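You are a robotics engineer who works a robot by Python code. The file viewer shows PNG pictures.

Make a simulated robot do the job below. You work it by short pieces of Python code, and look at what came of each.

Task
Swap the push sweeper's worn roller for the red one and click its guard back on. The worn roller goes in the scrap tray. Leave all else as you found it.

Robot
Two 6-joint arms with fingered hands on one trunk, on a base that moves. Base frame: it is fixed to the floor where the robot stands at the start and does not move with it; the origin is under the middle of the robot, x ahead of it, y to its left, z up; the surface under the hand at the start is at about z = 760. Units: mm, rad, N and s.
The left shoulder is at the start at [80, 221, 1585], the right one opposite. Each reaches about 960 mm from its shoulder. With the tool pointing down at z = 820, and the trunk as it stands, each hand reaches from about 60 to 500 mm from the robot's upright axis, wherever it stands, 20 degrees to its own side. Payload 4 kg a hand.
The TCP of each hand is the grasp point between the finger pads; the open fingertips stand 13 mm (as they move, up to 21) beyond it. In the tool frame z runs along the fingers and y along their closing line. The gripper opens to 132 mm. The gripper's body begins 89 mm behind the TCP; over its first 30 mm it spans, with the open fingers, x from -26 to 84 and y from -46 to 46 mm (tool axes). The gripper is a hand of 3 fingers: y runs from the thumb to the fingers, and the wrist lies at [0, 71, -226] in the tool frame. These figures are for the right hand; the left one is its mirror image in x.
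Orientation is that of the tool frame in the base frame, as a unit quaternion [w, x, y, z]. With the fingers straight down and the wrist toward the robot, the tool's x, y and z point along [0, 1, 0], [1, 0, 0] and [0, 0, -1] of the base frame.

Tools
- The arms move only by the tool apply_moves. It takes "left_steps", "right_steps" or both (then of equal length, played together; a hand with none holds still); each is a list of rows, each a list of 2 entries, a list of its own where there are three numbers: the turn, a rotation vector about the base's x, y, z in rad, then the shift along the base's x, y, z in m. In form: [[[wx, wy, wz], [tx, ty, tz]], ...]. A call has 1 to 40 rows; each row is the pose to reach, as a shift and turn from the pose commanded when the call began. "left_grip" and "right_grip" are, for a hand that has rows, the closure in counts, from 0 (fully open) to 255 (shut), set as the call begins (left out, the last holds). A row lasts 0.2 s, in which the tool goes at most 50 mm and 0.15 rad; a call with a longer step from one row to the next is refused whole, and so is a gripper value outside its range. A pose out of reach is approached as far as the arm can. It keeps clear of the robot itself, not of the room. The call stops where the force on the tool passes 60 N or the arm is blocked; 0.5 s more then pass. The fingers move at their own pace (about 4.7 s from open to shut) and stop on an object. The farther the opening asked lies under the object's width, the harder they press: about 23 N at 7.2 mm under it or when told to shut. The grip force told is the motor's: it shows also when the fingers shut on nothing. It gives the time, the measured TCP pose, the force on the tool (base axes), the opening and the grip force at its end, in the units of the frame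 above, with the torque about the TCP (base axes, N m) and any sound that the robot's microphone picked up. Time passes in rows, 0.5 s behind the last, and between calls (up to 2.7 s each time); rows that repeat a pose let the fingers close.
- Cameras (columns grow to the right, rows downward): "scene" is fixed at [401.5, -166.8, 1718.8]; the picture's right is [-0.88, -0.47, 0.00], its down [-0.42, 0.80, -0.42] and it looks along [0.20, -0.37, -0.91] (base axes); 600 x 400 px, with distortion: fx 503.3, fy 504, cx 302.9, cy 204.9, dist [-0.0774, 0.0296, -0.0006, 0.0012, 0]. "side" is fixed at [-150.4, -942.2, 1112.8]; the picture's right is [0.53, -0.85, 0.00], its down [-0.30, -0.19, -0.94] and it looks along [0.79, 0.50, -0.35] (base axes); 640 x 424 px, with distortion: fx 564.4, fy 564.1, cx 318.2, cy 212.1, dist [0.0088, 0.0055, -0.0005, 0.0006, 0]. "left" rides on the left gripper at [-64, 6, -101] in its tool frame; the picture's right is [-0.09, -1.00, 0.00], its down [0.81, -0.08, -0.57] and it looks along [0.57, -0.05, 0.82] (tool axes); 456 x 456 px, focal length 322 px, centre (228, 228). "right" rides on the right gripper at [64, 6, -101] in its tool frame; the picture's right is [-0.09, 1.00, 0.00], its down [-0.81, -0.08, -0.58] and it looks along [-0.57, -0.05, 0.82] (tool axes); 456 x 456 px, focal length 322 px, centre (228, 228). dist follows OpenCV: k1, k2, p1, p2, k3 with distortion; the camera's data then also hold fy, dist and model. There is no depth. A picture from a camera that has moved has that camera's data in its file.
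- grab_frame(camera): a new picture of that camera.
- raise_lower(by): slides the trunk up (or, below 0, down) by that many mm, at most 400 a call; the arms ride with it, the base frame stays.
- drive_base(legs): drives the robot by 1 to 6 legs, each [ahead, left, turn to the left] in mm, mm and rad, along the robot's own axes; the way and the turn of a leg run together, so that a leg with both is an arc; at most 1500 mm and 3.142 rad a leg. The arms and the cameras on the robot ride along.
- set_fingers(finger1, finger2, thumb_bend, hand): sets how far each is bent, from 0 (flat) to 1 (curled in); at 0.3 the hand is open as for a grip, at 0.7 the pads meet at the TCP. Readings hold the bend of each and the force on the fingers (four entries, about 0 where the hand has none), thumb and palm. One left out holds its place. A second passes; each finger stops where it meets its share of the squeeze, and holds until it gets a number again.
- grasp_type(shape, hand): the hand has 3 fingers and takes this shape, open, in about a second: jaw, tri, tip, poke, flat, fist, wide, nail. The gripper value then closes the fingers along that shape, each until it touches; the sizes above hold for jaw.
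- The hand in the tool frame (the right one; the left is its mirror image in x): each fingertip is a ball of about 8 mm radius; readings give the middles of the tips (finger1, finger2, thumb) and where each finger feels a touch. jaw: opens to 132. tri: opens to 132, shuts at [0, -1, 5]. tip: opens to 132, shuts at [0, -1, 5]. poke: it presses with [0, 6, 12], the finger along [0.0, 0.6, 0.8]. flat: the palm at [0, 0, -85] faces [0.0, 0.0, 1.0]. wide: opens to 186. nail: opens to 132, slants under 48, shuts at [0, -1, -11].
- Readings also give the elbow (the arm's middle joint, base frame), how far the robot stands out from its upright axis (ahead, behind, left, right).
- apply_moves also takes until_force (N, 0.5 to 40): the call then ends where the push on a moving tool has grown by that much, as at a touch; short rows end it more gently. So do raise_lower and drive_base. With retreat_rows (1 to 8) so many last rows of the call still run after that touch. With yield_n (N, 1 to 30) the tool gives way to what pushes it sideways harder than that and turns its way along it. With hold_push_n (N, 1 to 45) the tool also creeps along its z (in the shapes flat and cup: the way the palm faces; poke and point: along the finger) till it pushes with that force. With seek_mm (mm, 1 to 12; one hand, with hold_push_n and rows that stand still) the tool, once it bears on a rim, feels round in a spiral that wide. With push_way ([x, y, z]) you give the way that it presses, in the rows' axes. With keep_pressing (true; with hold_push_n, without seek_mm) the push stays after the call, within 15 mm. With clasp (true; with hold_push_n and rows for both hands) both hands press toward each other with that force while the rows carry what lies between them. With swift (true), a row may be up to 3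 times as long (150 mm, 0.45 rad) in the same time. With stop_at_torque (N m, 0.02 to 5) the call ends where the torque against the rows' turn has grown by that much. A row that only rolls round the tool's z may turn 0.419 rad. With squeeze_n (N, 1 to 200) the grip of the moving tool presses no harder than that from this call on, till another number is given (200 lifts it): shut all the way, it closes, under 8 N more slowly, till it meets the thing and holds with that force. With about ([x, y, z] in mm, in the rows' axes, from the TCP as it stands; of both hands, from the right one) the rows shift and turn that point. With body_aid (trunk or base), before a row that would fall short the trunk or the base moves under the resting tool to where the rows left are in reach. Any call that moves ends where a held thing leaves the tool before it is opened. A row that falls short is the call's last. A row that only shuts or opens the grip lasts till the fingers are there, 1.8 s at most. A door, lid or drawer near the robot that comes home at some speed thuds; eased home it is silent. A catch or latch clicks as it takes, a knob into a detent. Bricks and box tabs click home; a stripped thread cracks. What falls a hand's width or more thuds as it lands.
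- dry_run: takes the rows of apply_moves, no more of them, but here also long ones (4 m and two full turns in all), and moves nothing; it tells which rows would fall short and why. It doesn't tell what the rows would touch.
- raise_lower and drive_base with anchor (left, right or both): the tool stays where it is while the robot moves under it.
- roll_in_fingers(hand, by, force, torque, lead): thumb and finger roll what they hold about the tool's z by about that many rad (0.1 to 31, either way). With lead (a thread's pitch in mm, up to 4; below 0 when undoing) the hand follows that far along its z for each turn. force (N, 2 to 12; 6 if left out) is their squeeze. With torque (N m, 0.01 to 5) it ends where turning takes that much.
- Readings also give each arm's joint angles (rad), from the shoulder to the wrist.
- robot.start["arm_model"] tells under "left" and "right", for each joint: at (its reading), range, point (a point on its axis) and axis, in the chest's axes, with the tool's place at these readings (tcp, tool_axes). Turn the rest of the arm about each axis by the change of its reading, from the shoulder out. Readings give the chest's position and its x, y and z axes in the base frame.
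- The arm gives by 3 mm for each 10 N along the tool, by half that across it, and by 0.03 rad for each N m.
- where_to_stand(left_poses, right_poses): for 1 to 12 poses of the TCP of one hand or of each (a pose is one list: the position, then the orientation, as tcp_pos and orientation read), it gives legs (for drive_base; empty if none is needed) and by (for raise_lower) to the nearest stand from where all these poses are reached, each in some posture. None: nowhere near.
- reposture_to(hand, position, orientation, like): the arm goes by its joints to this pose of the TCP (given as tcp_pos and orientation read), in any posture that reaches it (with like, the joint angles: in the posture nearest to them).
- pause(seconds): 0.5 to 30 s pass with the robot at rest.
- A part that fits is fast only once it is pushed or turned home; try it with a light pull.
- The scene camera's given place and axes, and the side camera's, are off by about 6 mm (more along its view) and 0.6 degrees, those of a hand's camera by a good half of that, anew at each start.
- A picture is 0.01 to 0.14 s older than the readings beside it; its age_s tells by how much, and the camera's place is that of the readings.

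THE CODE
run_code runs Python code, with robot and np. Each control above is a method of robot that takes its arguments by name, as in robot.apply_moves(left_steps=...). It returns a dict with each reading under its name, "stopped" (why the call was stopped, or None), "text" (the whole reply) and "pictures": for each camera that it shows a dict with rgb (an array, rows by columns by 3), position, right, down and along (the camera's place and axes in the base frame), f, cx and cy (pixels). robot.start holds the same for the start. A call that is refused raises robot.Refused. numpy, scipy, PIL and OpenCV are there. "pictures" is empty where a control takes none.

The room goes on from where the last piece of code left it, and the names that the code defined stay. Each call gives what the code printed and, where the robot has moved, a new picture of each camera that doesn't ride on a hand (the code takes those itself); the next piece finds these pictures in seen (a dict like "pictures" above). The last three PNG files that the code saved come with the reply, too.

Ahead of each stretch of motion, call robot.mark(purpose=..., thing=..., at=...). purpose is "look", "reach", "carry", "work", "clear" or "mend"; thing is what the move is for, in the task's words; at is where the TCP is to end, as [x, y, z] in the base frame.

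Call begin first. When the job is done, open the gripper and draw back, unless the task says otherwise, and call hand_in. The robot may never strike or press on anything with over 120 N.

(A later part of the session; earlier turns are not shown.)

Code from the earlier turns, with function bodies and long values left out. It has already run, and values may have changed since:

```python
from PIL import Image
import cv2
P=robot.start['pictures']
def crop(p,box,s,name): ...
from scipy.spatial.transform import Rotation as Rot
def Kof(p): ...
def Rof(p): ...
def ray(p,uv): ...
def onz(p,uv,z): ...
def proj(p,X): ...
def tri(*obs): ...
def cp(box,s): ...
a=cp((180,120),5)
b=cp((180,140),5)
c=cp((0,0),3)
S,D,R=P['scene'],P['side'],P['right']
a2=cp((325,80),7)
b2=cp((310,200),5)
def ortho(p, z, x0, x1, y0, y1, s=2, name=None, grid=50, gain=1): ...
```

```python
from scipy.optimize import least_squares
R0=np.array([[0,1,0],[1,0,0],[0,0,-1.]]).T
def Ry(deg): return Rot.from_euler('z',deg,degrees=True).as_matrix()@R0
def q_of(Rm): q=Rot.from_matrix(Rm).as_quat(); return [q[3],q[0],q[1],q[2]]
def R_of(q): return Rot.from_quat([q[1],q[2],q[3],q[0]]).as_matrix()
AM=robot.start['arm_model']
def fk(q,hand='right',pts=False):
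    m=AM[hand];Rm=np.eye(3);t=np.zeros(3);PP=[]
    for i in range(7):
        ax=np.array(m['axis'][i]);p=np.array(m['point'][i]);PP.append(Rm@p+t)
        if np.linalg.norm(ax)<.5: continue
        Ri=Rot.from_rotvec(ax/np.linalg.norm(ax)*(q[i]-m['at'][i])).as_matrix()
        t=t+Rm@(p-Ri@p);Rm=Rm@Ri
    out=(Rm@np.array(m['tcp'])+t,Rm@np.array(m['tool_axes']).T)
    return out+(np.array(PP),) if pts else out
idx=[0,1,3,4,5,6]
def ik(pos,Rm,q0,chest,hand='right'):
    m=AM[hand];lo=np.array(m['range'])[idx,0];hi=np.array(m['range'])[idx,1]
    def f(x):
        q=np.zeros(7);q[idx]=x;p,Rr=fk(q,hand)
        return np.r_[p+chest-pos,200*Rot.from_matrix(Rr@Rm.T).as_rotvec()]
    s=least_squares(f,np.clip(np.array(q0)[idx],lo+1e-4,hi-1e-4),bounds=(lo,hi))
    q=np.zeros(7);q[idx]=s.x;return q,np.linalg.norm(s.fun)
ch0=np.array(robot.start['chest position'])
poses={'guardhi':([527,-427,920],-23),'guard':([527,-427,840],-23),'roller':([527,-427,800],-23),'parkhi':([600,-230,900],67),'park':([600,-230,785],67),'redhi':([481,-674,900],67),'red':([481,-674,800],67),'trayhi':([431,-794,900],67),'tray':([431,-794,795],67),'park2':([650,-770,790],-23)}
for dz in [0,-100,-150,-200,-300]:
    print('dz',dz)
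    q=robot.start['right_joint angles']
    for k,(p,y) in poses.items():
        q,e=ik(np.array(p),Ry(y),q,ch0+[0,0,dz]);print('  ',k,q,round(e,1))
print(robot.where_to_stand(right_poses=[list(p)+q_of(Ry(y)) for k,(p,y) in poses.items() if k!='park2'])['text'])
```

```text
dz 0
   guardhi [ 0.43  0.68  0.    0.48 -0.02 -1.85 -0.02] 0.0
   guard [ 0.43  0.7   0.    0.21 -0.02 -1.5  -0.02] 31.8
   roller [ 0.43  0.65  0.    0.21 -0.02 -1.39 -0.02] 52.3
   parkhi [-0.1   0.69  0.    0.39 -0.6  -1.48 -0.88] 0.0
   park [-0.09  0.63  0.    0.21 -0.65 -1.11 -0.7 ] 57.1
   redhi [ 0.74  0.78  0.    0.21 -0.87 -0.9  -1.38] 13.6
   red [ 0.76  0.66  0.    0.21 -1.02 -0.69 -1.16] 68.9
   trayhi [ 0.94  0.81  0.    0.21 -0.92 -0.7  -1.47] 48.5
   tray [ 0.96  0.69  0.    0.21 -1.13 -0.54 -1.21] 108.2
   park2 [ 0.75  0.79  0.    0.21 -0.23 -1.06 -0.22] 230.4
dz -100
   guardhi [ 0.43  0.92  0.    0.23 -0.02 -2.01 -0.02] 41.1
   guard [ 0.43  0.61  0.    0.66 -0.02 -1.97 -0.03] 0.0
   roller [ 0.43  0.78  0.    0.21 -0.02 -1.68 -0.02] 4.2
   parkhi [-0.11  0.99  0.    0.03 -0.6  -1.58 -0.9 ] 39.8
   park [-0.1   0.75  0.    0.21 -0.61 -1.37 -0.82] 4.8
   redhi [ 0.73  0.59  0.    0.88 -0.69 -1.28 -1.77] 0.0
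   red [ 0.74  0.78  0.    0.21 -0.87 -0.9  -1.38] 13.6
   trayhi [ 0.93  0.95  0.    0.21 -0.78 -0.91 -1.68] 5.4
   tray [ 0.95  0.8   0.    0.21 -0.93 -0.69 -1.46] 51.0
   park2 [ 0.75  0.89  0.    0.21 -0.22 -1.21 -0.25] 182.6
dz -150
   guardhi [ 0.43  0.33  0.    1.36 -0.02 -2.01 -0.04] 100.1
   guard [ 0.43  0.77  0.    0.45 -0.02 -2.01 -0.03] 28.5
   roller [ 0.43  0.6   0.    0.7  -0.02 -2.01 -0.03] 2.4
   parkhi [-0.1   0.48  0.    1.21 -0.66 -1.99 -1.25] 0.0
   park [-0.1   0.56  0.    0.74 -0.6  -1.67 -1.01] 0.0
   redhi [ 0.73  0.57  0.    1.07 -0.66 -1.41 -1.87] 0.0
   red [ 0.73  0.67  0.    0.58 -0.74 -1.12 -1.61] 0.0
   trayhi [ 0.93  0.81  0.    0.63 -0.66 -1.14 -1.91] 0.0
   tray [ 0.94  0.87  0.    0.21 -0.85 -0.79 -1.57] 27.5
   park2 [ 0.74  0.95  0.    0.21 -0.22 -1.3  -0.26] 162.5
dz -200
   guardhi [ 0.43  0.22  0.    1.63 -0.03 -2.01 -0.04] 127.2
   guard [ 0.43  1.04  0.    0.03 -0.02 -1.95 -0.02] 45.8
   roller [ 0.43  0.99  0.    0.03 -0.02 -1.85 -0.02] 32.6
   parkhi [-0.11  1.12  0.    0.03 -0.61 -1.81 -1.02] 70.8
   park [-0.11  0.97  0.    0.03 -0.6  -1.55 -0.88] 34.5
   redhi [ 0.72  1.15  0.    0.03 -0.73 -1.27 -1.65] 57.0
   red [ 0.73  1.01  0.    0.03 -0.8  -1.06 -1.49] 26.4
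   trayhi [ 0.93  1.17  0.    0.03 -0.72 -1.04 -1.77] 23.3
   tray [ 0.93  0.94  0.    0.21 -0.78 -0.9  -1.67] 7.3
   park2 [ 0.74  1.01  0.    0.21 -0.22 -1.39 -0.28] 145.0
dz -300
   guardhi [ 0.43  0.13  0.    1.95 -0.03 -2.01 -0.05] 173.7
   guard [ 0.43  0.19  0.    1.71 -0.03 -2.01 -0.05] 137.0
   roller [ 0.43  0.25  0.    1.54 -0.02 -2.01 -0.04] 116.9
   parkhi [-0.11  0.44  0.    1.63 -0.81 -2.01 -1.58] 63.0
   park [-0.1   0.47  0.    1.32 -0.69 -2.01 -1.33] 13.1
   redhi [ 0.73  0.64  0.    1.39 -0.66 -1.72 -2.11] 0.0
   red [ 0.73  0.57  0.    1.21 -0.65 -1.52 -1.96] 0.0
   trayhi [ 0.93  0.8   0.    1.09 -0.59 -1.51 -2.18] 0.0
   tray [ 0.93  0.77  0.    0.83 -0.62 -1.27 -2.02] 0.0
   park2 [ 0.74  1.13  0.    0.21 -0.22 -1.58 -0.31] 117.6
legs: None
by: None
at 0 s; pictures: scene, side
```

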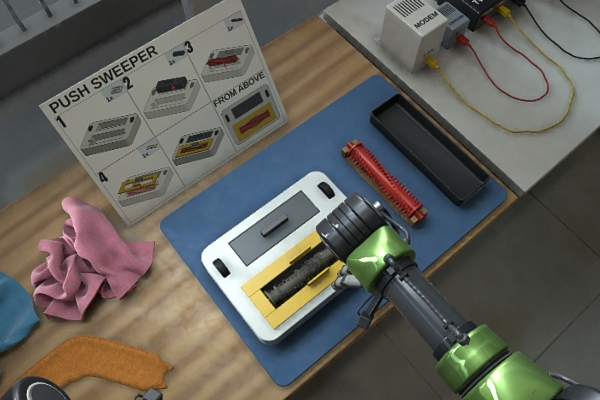

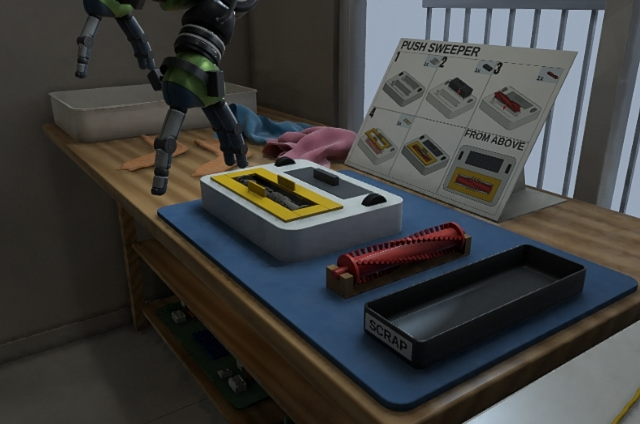

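```python
def unit(v): v=np.array(v,float); return v/np.linalg.norm(v)
def rot(ax,a): return Rot.from_rotvec(unit(ax)*a).as_matrix()
def sang(ax,a,b):
    a=a-ax*(ax@a);b=b-ax*(ax@b);return np.arctan2(ax@np.cross(a,b),a@b)
def aik(pos,Rm,hand='right'):
    # pos, Rm in chest axes
    m=AM[hand];Pt=np.array(m['point']);A=[unit(x) if np.linalg.norm(x)>.5 else None for x in m['axis']];at=np.array(m['at'])
    T0=np.array(m['tool_axes']).T;w=T0.T@(Pt[5]-np.array(m['tcp']));W=pos+Rm@w
    s=Pt[1];e1=Pt[3]-s;e2=Pt[5]-Pt[3];L1,L2=np.linalg.norm(e1),np.linalg.norm(e2);d=np.linalg.norm(W-s)
    if d>=L1+L2: return [],L1+L2-d
    d4=np.arccos((d*d-L1*L1-L2*L2)/(2*L1*L2))-sang(A[3],e1,e2)
    d1=sang(A[0],Pt[5]-s,W-s);R1=rot(A[0],d1);R4=rot(A[3],d4)
    d2=sang(A[1],e1+R4@e2,R1.T@(W-s));Rw=(R1@rot(A[1],d2)@R4).T@Rm@T0.T
    t=Rw@A[6];an=np.arccos(np.clip(t@A[4],-1,1));a0=sang(A[5],A[4],A[6]);out=[]
    for sg in(-1,1):
        d6=sg*an-a0;R6=rot(A[5],d6);d5=sang(A[4],R6@A[6],t);R7=(rot(A[4],d5)@R6).T@Rw;d7=sang(A[6],A[5],R7@A[5])
        q=at+np.array([d1,d2,0,d4,d5,d6,d7]);q=(q+np.pi)%(2*np.pi)-np.pi;out.append(q)
    return out,L1+L2-d
def marg(q,hand='right'):
    rg=np.array(AM[hand]['range'])[idx];return min((q[idx]-rg[:,0]).min(),(rg[:,1]-q[idx]).min())
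print(aik(np.array([527,-427,920])-ch0,Ry(-23)))
U=np.array([np.cos(np.radians(-23)),np.sin(np.radians(-23)),0]);V=np.array([-U[1],U[0],0]);Z=np.array([0,0,1.])
poses.pop('park2')
poses['guardhi']=([527,-427,910],-23)
poses['parkhi']=([590,-225,890],67);poses['park']=([590,-225,790],67)
res=[]
for du in range(-50,151,25):
  for dv in range(-400,51,50):
    for dz in range(-300,1,25):
      ch=ch0+du*U+dv*V+dz*Z;mm=9
      for k,(p,y) in poses.items():
        qs,sl=aik(np.array(p)-ch,Ry(y))
        m_=min(marg(qs[0]),sl/200) if qs else sl/200
        mm=min(mm,m_)
        if mm<-.05:break
      res.append((round(mm,3),du,dv,dz))
res.sort(reverse=True);print(res[:40])
for z in (150,200,250,300,350): print(z,onz(P['left'],(340,135),z),onz(P['left'],(365,50),z),onz(P['left'],(440,173),z))
```

```text
([array([ 0.43,  0.68,  0.  ,  0.48, -0.02, -1.85, -0.02]), array([0.43, 0.68, 0.  , 0.48, 3.13, 1.85, 3.12])], np.float64(6.269803407655559))
[(np.float64(-0.05), 150, -350, -75), (np.float64(-0.05), -25, -400, -250), (np.float64(-0.051), 50, -400, -100), (np.float64(-0.052), 150, -250, -25), (np.float64(-0.052), 25, 0, -25), (np.float64(-0.052), -50, -150, -75), (np.float64(-0.053), 50, -50, 0), (np.float64(-0.053), 0, -50, -50), (np.float64(-0.054), 0, -350, -125), (np.float64(-0.054), -25, 50, -75), (np.float64(-0.055), 25, -50, -25), (np.float64(-0.055), -50, 0, -50), (np.float64(-0.056), 125, -150, 0), (np.float64(-0.056), 50, -350, -50), (np.float64(-0.058), 150, -300, -50), (np.float64(-0.058), 25, -350, -150), (np.float64(-0.058), 0, 0, -50), (np.float64(-0.059), -50, -50, -50), (np.float64(-0.059), -50, -250, -125), (np.float64(-0.06), 75, -400, -150), (np.float64(-0.061), 100, -100, 0), (np.float64(-0.061), 25, -150, -50), (np.float64(-0.061), -50, -50, -100), (np.float64(-0.062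), 50, 50, 0), (np.float64(-0.063), 100, -200, -25), (np.float64(-0.063), 0, -150, 0), (np.float64(-0.064), 50, -200, -50), (np.float64(-0.065), 25, 50, -25), (np.float64(-0.066), 150, -300, -25), (np.float64(-0.066), 125, -400, -75), (np.float64(-0.066), 75, -250, -25), (np.float64(-0.066), 50, -100, -25), (np.float64(-0.066), -25, -50, -75), (np.float64(-0.066), -50, -350, -225), (np.float64(-0.067), 0, -300, -75), (np.float64(-0.067), -50, 0, -100), (np.float64(-0.068), 25, -400, -200), (np.float64(-0.069), 100, -350, -100), (np.float64(-0.069), 100, -400, -100), (np.float64(-0.069), 50, -250, -50)]
150 [208.21 183.61 150.  ] [209.27 -39.27 150.  ] [-145.68  274.54  150.  ]
200 [227.54 167.99 200.  ] [228.54 -43.02 200.  ] [-107.5   254.08  200.  ]
250 [246.86 152.37 250.  ] [247.81 -46.77 250.  ] [-69.33 233.61 250.  ]
300 [266.19 136.75 300.  ] [267.08 -50.52 300.  ] [-31.15 213.15 300.  ]
350 [285.52 121.12 350.  ] [286.35 -54.28 350.  ] [  7.02 192.68 350.  ]
at 0 s; pictures: none, as the robot has not moved
```

```python
def rng(p,Rm,du=0,dv=0,hand='right',th=0.05,head=0):
    out=[]
    H=rot(Z,head)
    for k in (0,1):
        ok=[]
        for dz in range(-600,201,10):
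            qs,sl=aik(H.T@(np.array(p)-(ch0+du*U+dv*V+dz*Z)),H.T@Rm,hand)
            if qs and sl>5 and marg(qs[k],hand)>th: ok.append(dz)
        out.append((ok[0],ok[-1],len(ok)) if ok else None)
    return out
for du,dv in [(0,0),(100,0),(100,-100),(100,-200),(150,-200),(50,-250),(0,-300)]:
    print(du,dv)
    for k,p,ys in [('guard',[527,-427,840],(-23,157)),('park',[590,-225,790],(67,-113)),('park2',[650,-770,790],(-23,157)),('red',[481,-674,800],(67,-113)),('tray',[431,-794,795],(67,-113))]:
        print('   ',k,[(y,rng(p,Ry(y),du,dv)) for y in ys])
```

```text
0 0
    guard [(-23, [(-90, -80, 2), None]), (157, [None, None])]
    park [(67, [(-230, -110, 13), (-230, -110, 13)]), (-113, [(-440, -50, 40), (-440, -50, 40)])]
    park2 [(-23, [None, None]), (157, [None, None])]
    red [(67, [(-540, -140, 41), (-540, -140, 41)]), (-113, [(-300, -240, 7), (-300, -240, 7)])]
    tray [(67, [(-600, -240, 37), (-600, -240, 37)]), (-113, [None, None])]
100 0
    guard [(-23, [(-30, 20, 6), None]), (157, [(100, 110, 2), None])]
    park [(67, [(-170, -20, 16), (-170, -20, 16)]), (-113, [(-420, 20, 45), (-420, 20, 45)])]
    park2 [(-23, [None, None]), (157, [(-600, -240, 37), (-330, -240, 10)])]
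    red [(67, [(-470, -40, 44), (-470, -40, 44)]), (-113, [(-200, -110, 10), (-200, -110, 10)])]
    tray [(67, [(-590, -110, 49), (-590, -110, 49)]), (-113, [(-270, -250, 3), (-270, -250, 3)])]
100 -100
    guard [(-23, [(-30, 10, 5), None]), (157, [(-350, 110, 47), (20, 110, 10)])]
    park [(67, [(-170, -90, 9), (-170, -90, 9)]), (-113, [(-480, -10, 48), (-480, -10, 48)])]
    park2 [(-23, [None, None]), (157, [(-600, -180, 43), (-180, -180, 1)])]
    red [(67, [(-400, -10, 40), (-400, -10, 40)]), (-113, [(-210, -50, 17), (-210, -50, 17)])]
    tray [(67, [(-500, -60, 45), (-500, -60, 45)]), (-113, [(-210, -140, 8), (-210, -140, 8)])]
100 -200
    guard [(-23, [(-60, -10, 6), None]), (157, [(-450, 90, 55), (-450, 90, 48)])]
    park [(67, [(-210, -180, 4), (-210, -180, 4)]), (-113, [(-550, -60, 50), (-550, -60, 50)])]
    park2 [(-23, [None, None]), (157, [(-220, -150, 8), None])]
    red [(67, [(-330, -10, 33), (-330, -10, 33)]), (-113, [(-250, -20, 24), (-250, -20, 24)])]
    tray [(67, [(-420, -20, 41), (-420, -20, 41)]), (-113, [(-210, -80, 14), (-210, -80, 14)])]
150 -200
    guard [(-23, [(-40, 30, 8), None]), (157, [(-430, 110, 55), (-430, 110, 55)])]
    park [(67, [(-170, -140, 4), (-170, -140, 4)]), (-113, [(-530, -20, 52), (-530, -20, 52)])]
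    park2 [(-23, [None, None]), (157, [(-230, -90, 15), None])]
    red [(67, [(-310, 30, 35), (-310, 30, 35)]), (-113, [(-230, 20, 26), (-230, 20, 26)])]
    tray [(67, [(-410, 10, 43), (-410, 10, 43)]), (-113, [(-180, -30, 16), (-180, -30, 16)])]
50 -250
    guard [(-23, [(-110, -80, 4), None]), (157, [(-490, 40, 54), (-490, 40, 54)])]
    park [(67, [None, None]), (-113, [(-600, -130, 48), (-600, -130, 48)])]
    park2 [(-23, [None, None]), (157, [None, None])]
    red [(67, [(-320, -50, 28), (-320, -50, 28)]), (-113, [(-310, -60, 26), (-310, -60, 26)])]
    tray [(67, [(-410, -60, 36), (-410, -60, 36)]), (-113, [(-260, -100, 17), (-260, -100, 17)])]
0 -300
    guard [(-23, [None, None]), (157, [(-560, -20, 55), (-560, -20, 55)])]
    park [(67, [None, None]), (-113, [(-600, -240, 37), (-600, -240, 37)])]
    park2 [(-23, [None, None]), (157, [None, None])]
    red [(67, [(-330, -120, 22), (-330, -120, 22)]), (-113, [(-370, -100, 28), (-370, -100, 28)])]
    tray [(67, [(-410, -110, 31), (-410, -110, 31)]), (-113, [(-320, -140, 19), (-320, -140, 19)])]
at 0 s; pictures: none, as the robot has not moved
```

```python
HD=np.radians(-23);H=rot(Z,HD)
def uv(p): p=np.array(p,float); return np.array([p@U,p@V,p[2]])
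def xy(u,v,z): return u*U+v*V+z*Z
for bu,bv,dz in [(120,-190,-100),(120,-190,-200),(120,-220,-150),(150,-220,-120),(80,-220,-200)]:
    ch=xy(bu,bv,1585+dz);print(bu,bv,dz)
    for k,h,p,y in [('guard','left',[527,-427,840],157),('guardhi','left',[527,-427,950],157),('aside','left',xy(640,100,930),187),('roller','right',[527,-427,800],157),('rollerhi','right',[527,-427,930],157),('red','right',[481,-674,800],67),('redhi','right',[481,-674,920],67),('tray','right',[431,-794,795],67),('trayhi','right',[431,-794,900],67)]:
        qs,sl=aik(H.T@(np.array(p)-ch),H.T@Ry(y),h)
        print('   ',k,qs[0] if qs else None,round(sl),round(marg(qs[0],h),2) if qs else '')
print(AM['left']['range'])
```

```text
120 -190 -100
    guard [-0.52  0.18  0.    1.33 -0.41 -0.93 -2.47] 110 0.53
    guardhi [-0.52  0.18  0.    1.66 -0.34 -1.23 -2.61] 180 0.39
    aside [ 0.08  0.01  0.    1.8  -0.3  -1.18 -2.68] 215 0.32
    roller [-0.52  0.21  0.    1.17 -0.46 -0.81 -2.39] 81 0.61
    rollerhi [-0.52  0.17  0.    1.6  -0.35 -1.17 -2.58] 167 0.42
    red [-0.09  0.45  0.    0.81 -0.71 -1.4  -1.3 ] 32 0.61
    redhi [-0.09  0.36  0.    1.31 -0.7  -1.71 -1.57] 106 0.3
    tray [ 0.16  0.48  0.    0.74 -0.75 -1.21 -1.46] 25 0.7
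    trayhi [ 0.16  0.38  0.    1.22 -0.69 -1.49 -1.72] 90 0.51
120 -190 -200
    guard [-0.52  0.17  0.    1.63 -0.35 -1.2  -2.6 ] 174 0.4
    guardhi [-0.52  0.25  0.    1.86 -0.32 -1.49 -2.7 ] 230 0.3
    aside [ 0.08  0.08  0.    2.02 -0.28 -1.46 -2.76] 273 0.24
    roller [-0.52  0.17  0.    1.52 -0.37 -1.09 -2.55] 149 0.45
    rollerhi [-0.52  0.23  0.    1.82 -0.33 -1.43 -2.68] 220 0.32
    red [-0.09  0.36  0.    1.25 -0.7  -1.66 -1.53] 95 0.34
    redhi [-0.09  0.4   0.    1.55 -0.75 -1.92 -1.75] 155 0.09
    tray [ 0.16  0.38  0.    1.21 -0.69 -1.48 -1.71] 87 0.52
    trayhi [ 0.16  0.4   0.    1.49 -0.7  -1.71 -1.9 ] 141 0.29
120 -220 -150
    guard [-0.46  0.13  0.    1.55 -0.33 -1.05 -2.61] 154 0.39
    guardhi [-0.46  0.17  0.    1.82 -0.29 -1.35 -2.71] 219 0.29
    aside [ 0.16  0.05  0.    1.91 -0.24 -1.3  -2.79] 243 0.21
    roller [-0.58  0.22  0.    1.3  -0.44 -0.96 -2.41] 104 0.59
    rollerhi [-0.58  0.23  0.    1.67 -0.37 -1.31 -2.57] 182 0.43
    red [-0.15  0.4   0.    1.05 -0.69 -1.57 -1.38] 62 0.43
    redhi [-0.15  0.38  0.    1.43 -0.72 -1.85 -1.61] 129 0.16
    tray [ 0.1   0.39  0.    1.04 -0.71 -1.4  -1.56] 60 0.61
    trayhi [ 0.1   0.37  0.    1.39 -0.7  -1.65 -1.77] 121 0.36
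150 -220 -120
    guard [-0.49  0.06  0.    1.54 -0.37 -1.   -2.55] 154 0.46
    guardhi [-0.49  0.08  0.    1.84 -0.32 -1.3  -2.66] 225 0.34
    aside [ 0.18 -0.05  0.    1.92 -0.24 -1.22 -2.79] 248 0.21
    roller [-0.62  0.17  0.    1.29 -0.49 -0.92 -2.33] 102 0.67
    rollerhi [-0.62  0.15  0.    1.68 -0.4  -1.27 -2.52] 186 0.49
    red [-0.16  0.32  0.    1.07 -0.69 -1.54 -1.34] 65 0.47
    redhi [-0.16  0.29  0.    1.47 -0.71 -1.82 -1.57] 139 0.19
    tray [ 0.11  0.32  0.    1.06 -0.71 -1.36 -1.53] 63 0.65
    trayhi [ 0.11  0.28  0.    1.43 -0.69 -1.61 -1.74] 129 0.4
80 -220 -200
    guard [-0.42  0.23  0.    1.55 -0.29 -1.15 -2.69] 156 0.31
    guardhi [-0.42  0.31  0.    1.78 -0.27 -1.44 -2.78] 210 0.23
    aside [ 0.15  0.19  0.    1.88 -0.24 -1.41 -2.81] 236 0.19
    roller [-0.54  0.31  0.    1.33 -0.39 -1.05 -2.51] 109 0.49
    rollerhi [-0.54  0.36  0.    1.64 -0.34 -1.39 -2.65] 176 0.35
    red [-0.14  0.5   0.    1.03 -0.69 -1.63 -1.44] 59 0.38
    redhi [-0.14  0.51  0.    1.36 -0.73 -1.89 -1.67] 116 0.11
    tray [ 0.09  0.5   0.    1.02 -0.7  -1.47 -1.61] 58 0.54
    trayhi [ 0.1   0.5   0.    1.33 -0.7  -1.71 -1.81] 109 0.3
[[-1.8675, 1.8675], [-1.15192, 2.16421], [0.0, 0.0], [0.03491, 2.56563], [-2.86234, 2.86234], [-2.00713, 2.00713], [-3.00197, 3.00197]]
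at 0 s; pictures: none, as the robot has not moved
```

```python
last=robot.start
def show(r,h=None):
    global last
    last=r
    print('t',r['t'],'stopped',r['stopped'])
    for hh in ([h] if h else ['left','right']):
        Rm=R_of(r[hh+'_orientation']);yaw=np.degrees(np.arctan2(Rm[1,1],Rm[0,1]))
        print(hh,np.array(r[hh+'_tcp_pos']),'uv',uv(r[hh+'_tcp_pos']),'yaw %.2f'%yaw,'z',np.round(Rm[:2,2],4).tolist(),'F',r[hh+'_force'],'T',r[hh+'_torque'],'w',r[hh+'_grip_width'],'gf',r[hh+'_gripper_force'])
        print('   q',r[hh+'_joint angles'],'ff',r[hh+'_finger forces'],'tips',np.array(r[hh+'_fingertips']).tolist())
    known=set(robot.start.keys())
    print('chest',r['chest position'],{k:v for k,v in r.items() if k not in known})
th=HD+0.004
M=np.array([[np.sin(th),-(1-np.cos(th))],[1-np.cos(th),np.sin(th)]])/th
al=np.linalg.solve(M,xy(120,-190,0)[:2]);print(al,th)
robot.mark(purpose='reach',thing='guard',at=xy(686,-233,988).tolist())
r=robot.drive_base(legs=[[float(al[0]),float(al[1]),float(th)]]);show(r)
print(r['robot x, y, heading'],r['stands out'],r['pictures'].keys())
def grab(c): return robot.grab_frame(camera=c)['pictures'][c]
L1=grab('left');R1=grab('right')
crop(L1,(0,0,456,456),2,'a.png');crop(R1,(0,0,456,456),2,'b.png')
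```

```text
[  79.81 -211.66] -0.3974257279586958
t 2.7 stopped None
left [ 537.4 -489.4  988.2] uv [ 685.9  -240.52  988.2 ] yaw -23.10 z [-0.0022, 0.0033] F [-0.3, 0.0, 0.3] T [0.01, 0.02, 0.04] w 131.9 gf 0.1
   q [-0.443, 0.817, 0.0, 0.445, 0.295, -1.895, 0.447] ff [0.0, 0.0, 0.0, 0.0, 0.0, 0.1] tips [[-11.7, 74.6, 5.1], [11.8, 74.2, 4.8], [0.1, -74.9, 4.5]]
right [ 227.6 -758.6  890.6] uv [ 505.92 -609.36  890.6 ] yaw -23.26 z [-0.0005, 0.0044] F [-0.2, -0.6, 0.8] T [-0.01, -0.04, 0.01] w 132.1 gf 0.0
   q [0.471, 0.148, 0.0, 1.23, -0.326, -2.0, -0.513] ff [0.1, 0.0, 0.2, 0.0, 0.1, 0.1] tips [[12.1, 74.0, 5.5], [-11.6, 74.4, 5.2], [0.1, -75.0, 3.9]]
chest [35.9, -228.6, 1585.0] {}
[36.0, -225.6, -0.406] [702.0, 290.0, 316.0, 466.0] dict_keys([])
at 3 s; pictures: scene, side, a.png, b.png
```

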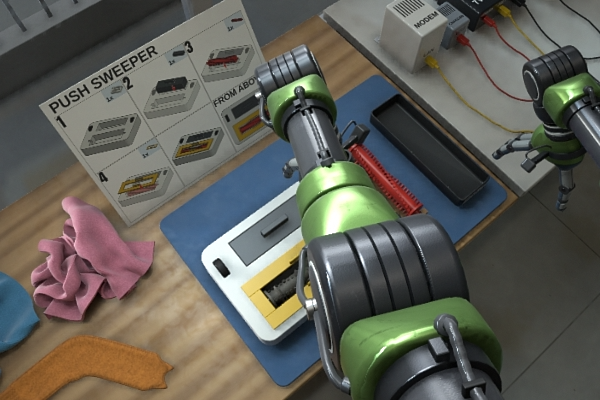

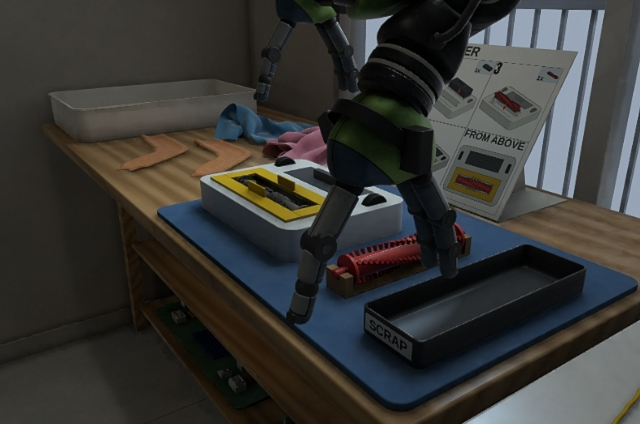

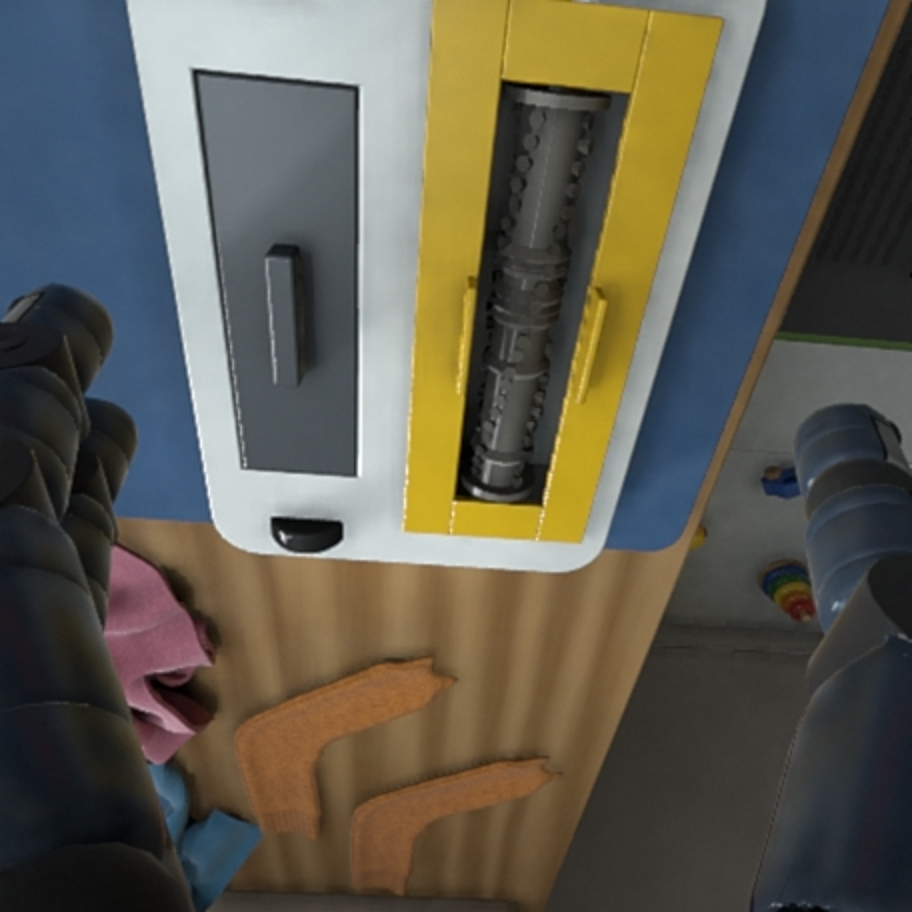

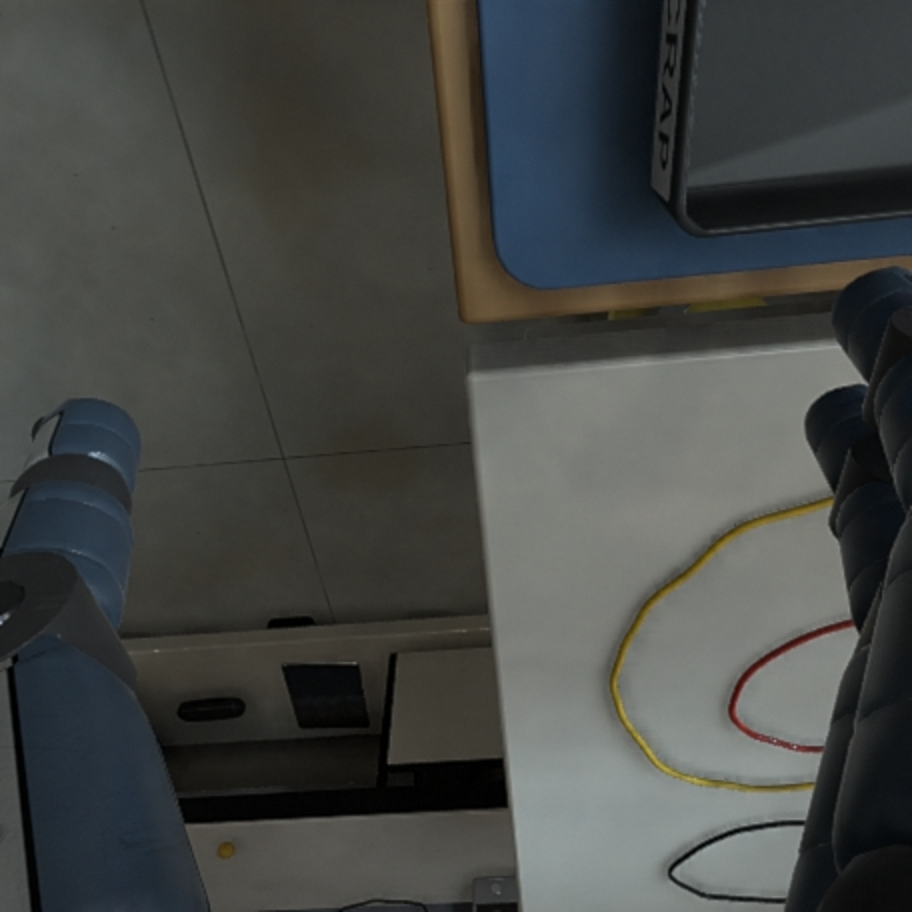

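```python
from scipy.spatial.transform import Slerp
from scipy.interpolate import PchipInterpolator
L1['tcp']=(np.array(last['left_tcp_pos']),R_of(last['left_orientation']))
R1['tcp']=(np.array(last['right_tcp_pos']),R_of(last['right_orientation']))
R['tcp']=(np.array(robot.start['right_tcp_pos']),R_of(robot.start['right_orientation']))
def grab(c):
    p=robot.grab_frame(camera=c)['pictures'][c]
    if c in('left','right'): p['tcp']=cur(c)
    return p
def cur(h): return np.array(last[h+'_tcp_pos'],float),R_of(last[h+'_orientation'])
def dense(h,wps,blend=25):
    # wps: list of (pos,R); rotation between neighbours < pi
    p0,Q0=cur(h);Ps=[p0]+[np.array(w[0],float) for w in wps];Rs=[Q0]+[w[1] for w in wps]
    seg=[max(np.linalg.norm(Ps[i+1]-Ps[i]),333*Rot.from_matrix(Rs[i+1]@Rs[i].T).magnitude(),1e-3) for i in range(len(wps))]
    s=np.r_[0,np.cumsum(seg)];n=max(int(s[-1]),20);ss=np.linspace(0,s[-1],n+1)
    PP=np.stack([np.interp(ss,s,np.array(Ps)[:,k]) for k in range(3)],1);QQ=Slerp(s,Rot.from_matrix(Rs))(ss).as_quat()
    for i in range(1,len(QQ)):
        if QQ[i]@QQ[i-1]<0: QQ[i]*=-1
    if blend and len(wps)>1:
        k=int(blend/(s[-1]/n));k=min(k,n//2);w=np.ones(2*k+1)/(2*k+1)
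        sm=lambda A:np.stack([np.convolve(np.pad(A[:,j],k,mode='reflect',reflect_type='odd'),w,'valid') for j in range(A.shape[1])],1)
        PP=sm(PP);QQ=sm(QQ)
    return ss,PP,QQ,p0,Q0
def nrows(L,step): return int(min(40,max(3,np.ceil(L/step)+2)))
def rows(h,wps,step=40,n=None,blend=25):
    ss,PP,QQ,p0,Q0=dense(h,wps,blend);n=n or nrows(ss[-1],step)
    v=np.minimum(np.minimum(np.arange(1,n+1),np.arange(n,0,-1))/3,1);t=np.cumsum(v)/v.sum()*ss[-1]
    out=[]
    for x in t:
        p=np.array([np.interp(x,ss,PP[:,k]) for k in range(3)]);q=[np.interp(x,ss,QQ[:,k]) for k in range(4)]
        rv=Rot.from_matrix(Rot.from_quat(q).as_matrix()@Q0.T).as_rotvec()
        if out and np.linalg.norm(rv-np.array(out[-1][0]))>3: rv=rv-2*np.pi*unit(rv)
        out.append([rv.tolist(),((p-p0)/1000).tolist()])
    return out
c2=cp((0,0),2)
for nm,px in [('in FR',(502,79)),('in NR',(629,92)),('in FL',(455,498)),('in NL',(543,505)),('out FL',(403,531)),('out NL',(584,542)),('out NR',(723,17))]:
    print(nm,uv(onz(L1,c2(*px),830)))
lw=[(xy(669,-213,1010),Ry(-113)),(xy(652,-187,1030),Ry(-203))]
rw=[(xy(670,-480,1050),Ry(80))]
LS=rows('left',lw,n=25);RS=rows('right',rw,n=25)
print(robot.dry_run(left_steps=LS,right_steps=RS)['text'])
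```

```text
in FR [ 673.03 -284.33  830.  ]
in NR [ 627.96 -284.39  830.  ]
in FL [672.87 -96.31 830.  ]
in NL [626.82 -95.67 830.  ]
out FL [698.66 -71.25 830.  ]
out NL [600.26 -71.88 830.  ]
out NR [ 602.11 -308.61  830.  ]
left hand would fall short: row 6, 7, 8, 9, 10, 11 (row 6: joint 5 at its end (1 is at the shoulder); short by 3.0 mm and 0.07 rad; another posture of the arm reaches the last pose; with body_aid the robot looks for a place from which the rows are in reach)
left fingertips at the last pose, as now bent (base frame): [[462.0, -385.0, 1026.0], [452.0, -407.0, 1026.0], [594.0, -454.0, 1027.0]]
right fingertips at the last pose, as now bent (base frame): [[429.0, -628.0, 1045.0], [453.0, -632.0, 1045.0], [415.0, -777.0, 1046.0]]
at 3 s; pictures: scene, side
```

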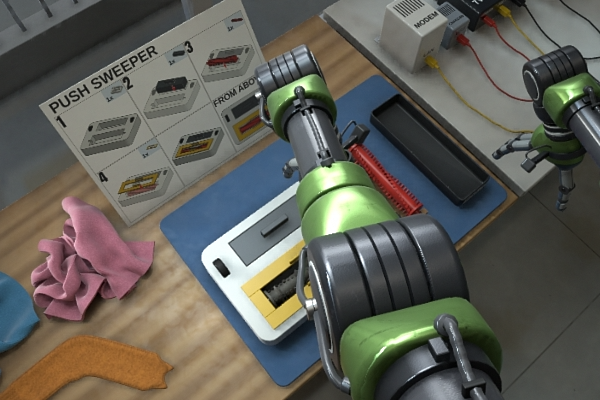

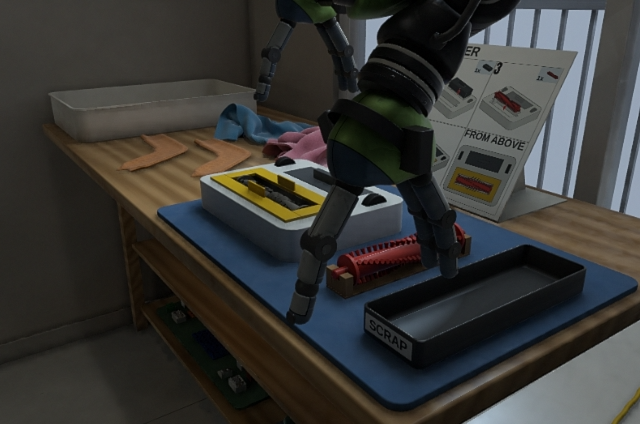

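```python
def chk(h,RW):
    p0,Q0=cur(h);C=np.array(last['chest axes']);c0=np.array(last['chest position']);o=[]
    for rv,t in RW:
        qs,sl=aik(C@(p0+np.array(t)*1000-c0),C@Rot.from_rotvec(rv).as_matrix()@Q0,h)
        o.append((round(float(marg(qs[0],h)),2),int(sl)) if qs else (None,int(sl)))
    return o
lw=[(xy(675,-213,965),Ry(-83)),(xy(660,-195,985),Ry(-143)),(xy(650,-188,1020),Ry(-203))]
rw=[(xy(670,-480,1040),Ry(80))]
LS=rows('left',lw,n=25,blend=100);RS=rows('right',rw,n=25)
print(chk('left',LS));print(chk('right',RS))
print(robot.dry_run(left_steps=LS,right_steps=RS)['text'])
```

```text
[(None, -1), (None, -3), (None, -4), (None, -4), (None, -3), (None, -1), (0.16, 1), (0.13, 6), (0.12, 12), (0.12, 20), (0.14, 29), (0.17, 39), (0.21, 49), (0.25, 60), (0.31, 72), (0.37, 83), (0.44, 95), (0.5, 107), (0.57, 118), (0.64, 129), (0.7, 140), (0.73, 150), (0.58, 159), (0.47, 165), (0.42, 168)]
[(0.01, 87), (0.01, 90), (0.01, 94), (0.01, 98), (0.01, 102), (0.02, 105), (0.02, 109), (0.03, 113), (0.04, 116), (0.06, 120), (0.07, 123), (0.09, 127), (0.11, 130), (0.13, 134), (0.15, 137), (0.18, 140), (0.2, 143), (0.23, 147), (0.26, 150), (0.28, 153), (0.31, 155), (0.34, 158), (0.37, 161), (0.39, 162), (0.4, 163)]
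every row is in reach
left fingertips at the last pose, as now bent (base frame): [[460.0, -385.0, 1016.0], [450.0, -407.0, 1016.0], [592.0, -454.0, 1017.0]]
right fingertips at the last pose, as now bent (base frame): [[429.0, -628.0, 1035.0], [453.0, -632.0, 1035.0], [415.0, -777.0, 1036.0]]
at 3 s; pictures: scene, side
```

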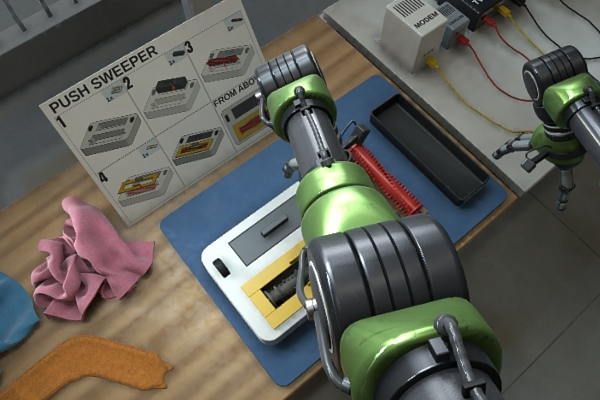

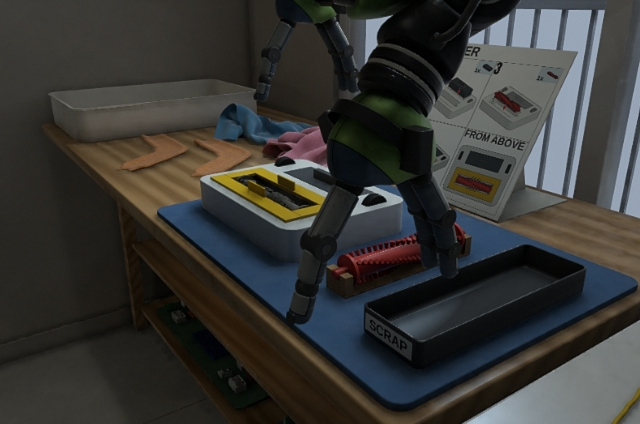

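```python
lw=[(xy(656,-203,960),Ry(-83)),(xy(650,-190,980),Ry(-143)),(xy(650,-188,1020),Ry(-203))]
LS=rows('left',lw,n=25,blend=100)
print(chk('left',LS))
d=robot.dry_run(left_steps=LS,right_steps=RS)['text'];print(d)
if 'every row' in d:
    robot.mark(purpose='reach',thing='guard',at=xy(650,-188,1020).tolist())
    r=robot.apply_moves(left_steps=LS,right_steps=RS,left_grip=105,right_grip=135);show(r)
    print(r['pictures'].keys())
    L2=grab('left');R2=grab('right')
    crop(L2,(0,0,456,456),2,'a.png');crop(R2,(0,0,456,456),2,'b.png')
```

```text
[(None, -1), (None, -1), (None, 0), (0.11, 1), (0.08, 4), (0.05, 8), (0.04, 13), (0.05, 19), (0.06, 25), (0.08, 33), (0.1, 41), (0.14, 50), (0.19, 59), (0.24, 69), (0.3, 79), (0.37, 90), (0.44, 101), (0.5, 111), (0.57, 122), (0.64, 132), (0.7, 142), (0.73, 152), (0.58, 160), (0.47, 165), (0.42, 168)]
every row is in reach
left fingertips at the last pose, as now bent (base frame): [[460.0, -385.0, 1016.0], [450.0, -407.0, 1016.0], [592.0, -454.0, 1017.0]]
right fingertips at the last pose, as now bent (base frame): [[429.0, -628.0, 1035.0], [453.0, -632.0, 1035.0], [415.0, -777.0, 1036.0]]
t 8.8 stopped None
left [ 524.3 -424.7 1020.3] uv [ 648.56 -186.08 1020.3 ] yaw 157.00 z [-0.0016, 0.0061] F [0.9, -0.3, 0.1] T [0.0, -0.02, -0.02] w 78.2 gf 0.1
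   q [-0.51, 0.136, 0.0, 1.632, -0.351, -1.164, -2.59] ff [0.1, 0.0, 0.1, 0.0, 0.1, 0.1] tips [[-11.2, 46.3, 4.7], [12.1, 46.1, 5.0], [-0.1, -47.2, 4.0]]
right [ 430.3 -702.5 1040.2] uv [ 670.58 -478.52 1040.2 ] yaw 80.13 z [0.0065, 0.0055] F [-0.9, 0.4, 0.1] T [0.0, -0.04, 0.0] w 61.2 gf 0.1
   q [-0.016, 0.195, 0.0, 1.611, -0.674, -1.613, -1.883] ff [0.0, 0.0, 0.1, 0.1, 0.0, 0.0] tips [[12.0, 37.5, 5.0], [-12.0, 37.6, 5.1], [0.3, -39.9, 4.1]]
chest [35.6, -228.7, 1585.0] {"left joints allow a turn about the tool's z of": [0.349, -1.571], "right joints allow a turn about the tool's z of": [0.698, -1.047]}
dict_keys([])
at 9 s; pictures: scene, side, a.png, b.png
```

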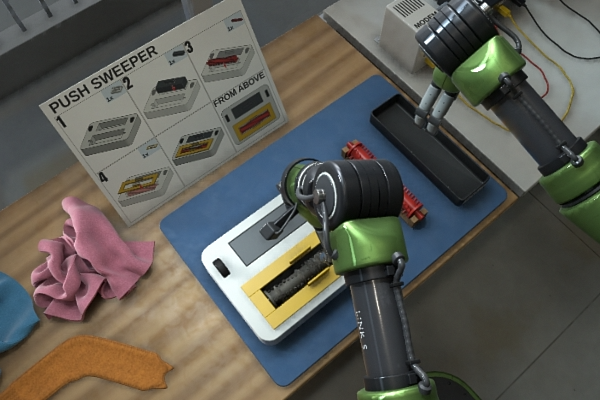

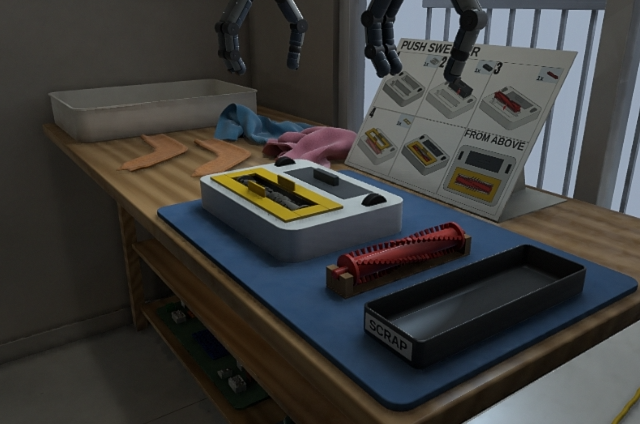

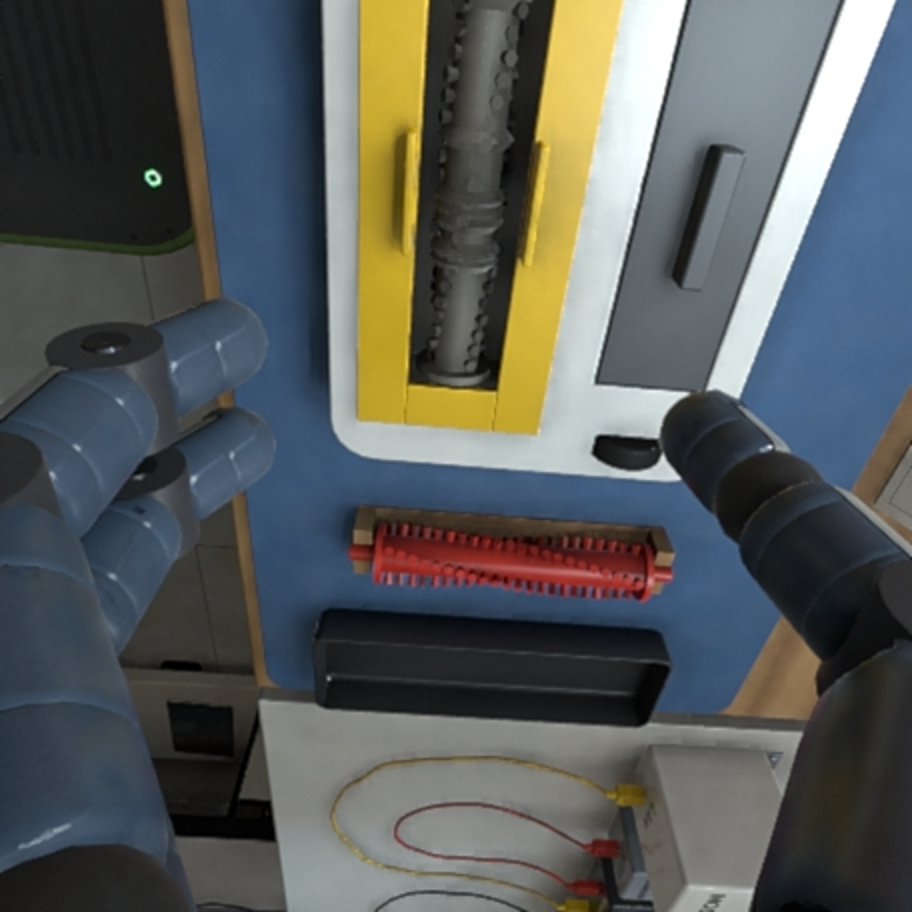

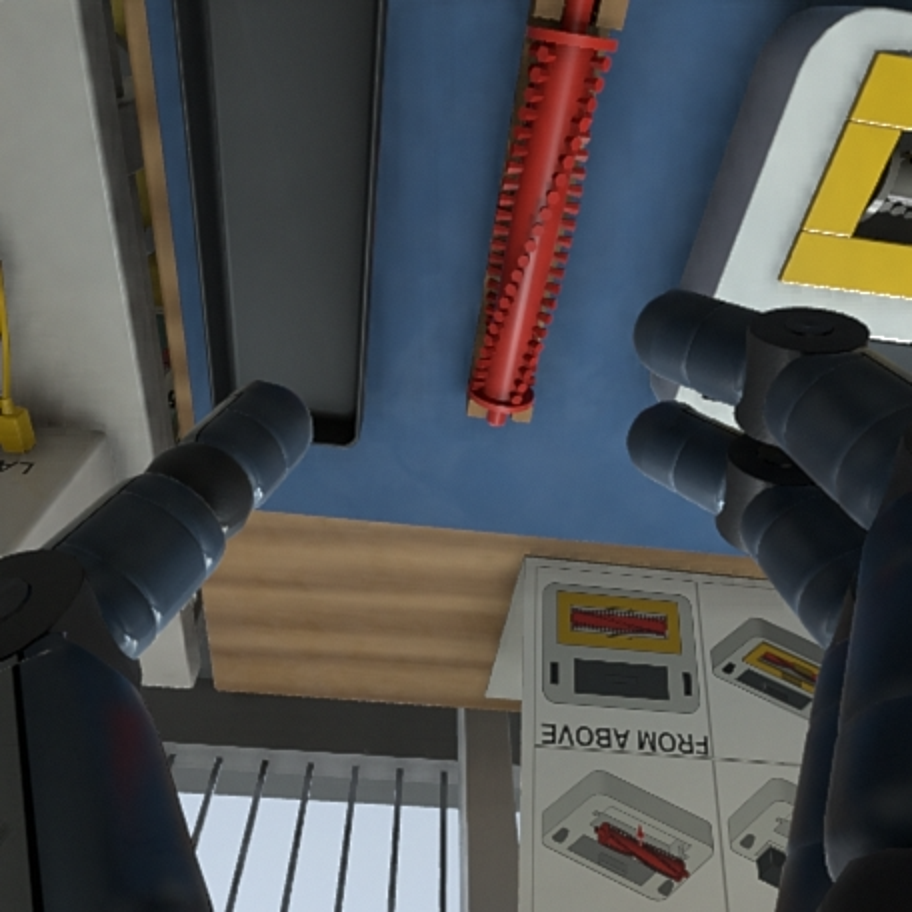

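```python
S2,D2=seen['scene'],seen['side'];st2=last
robot.mark(purpose='reach',thing='guard',at=xy(649,-186,895).tolist())
r=robot.raise_lower(by=-125);show(r)
L3=grab('left');R3=grab('right');st3=last
crop(L3,(0,0,456,456),3,'a.png');crop(R3,(0,0,456,456),3,'b.png')
D3=grab('side');S3=grab('scene');crop(D3,(190,20,500,240),5,'c.png')
```

```text
t 10.9 stopped None
left [ 522.8 -425.1  897. ] uv [ 647.34 -187.03  897.  ] yaw 157.00 z [-0.0016, 0.0061] F [-0.9, 0.6, -0.6] T [0.02, 0.01, 0.01] w 78.2 gf 0.0
   q [-0.511, 0.136, 0.0, 1.635, -0.351, -1.166, -2.59] ff [0.0, 0.0, 0.0, 0.1, 0.0, 0.0] tips [[-11.2, 46.3, 4.7], [12.1, 46.1, 5.0], [-0.1, -47.2, 4.0]]
right [ 430.  -702.9  916.5] uv [ 670.46 -479.01  916.5 ] yaw 80.13 z [0.0065, 0.0055] F [-0.2, 0.9, 0.4] T [-0.01, -0.01, -0.01] w 61.2 gf 0.0
   q [-0.016, 0.195, 0.0, 1.613, -0.674, -1.614, -1.883] ff [0.0, 0.1, 0.0, 0.0, 0.0, 0.0] tips [[12.0, 37.5, 5.0], [-12.0, 37.6, 5.1], [0.3, -39.9, 4.1]]
chest [36.6, -229.6, 1459.8] {}
at 11 s; pictures: scene, side, a.png, b.png, c.png
```

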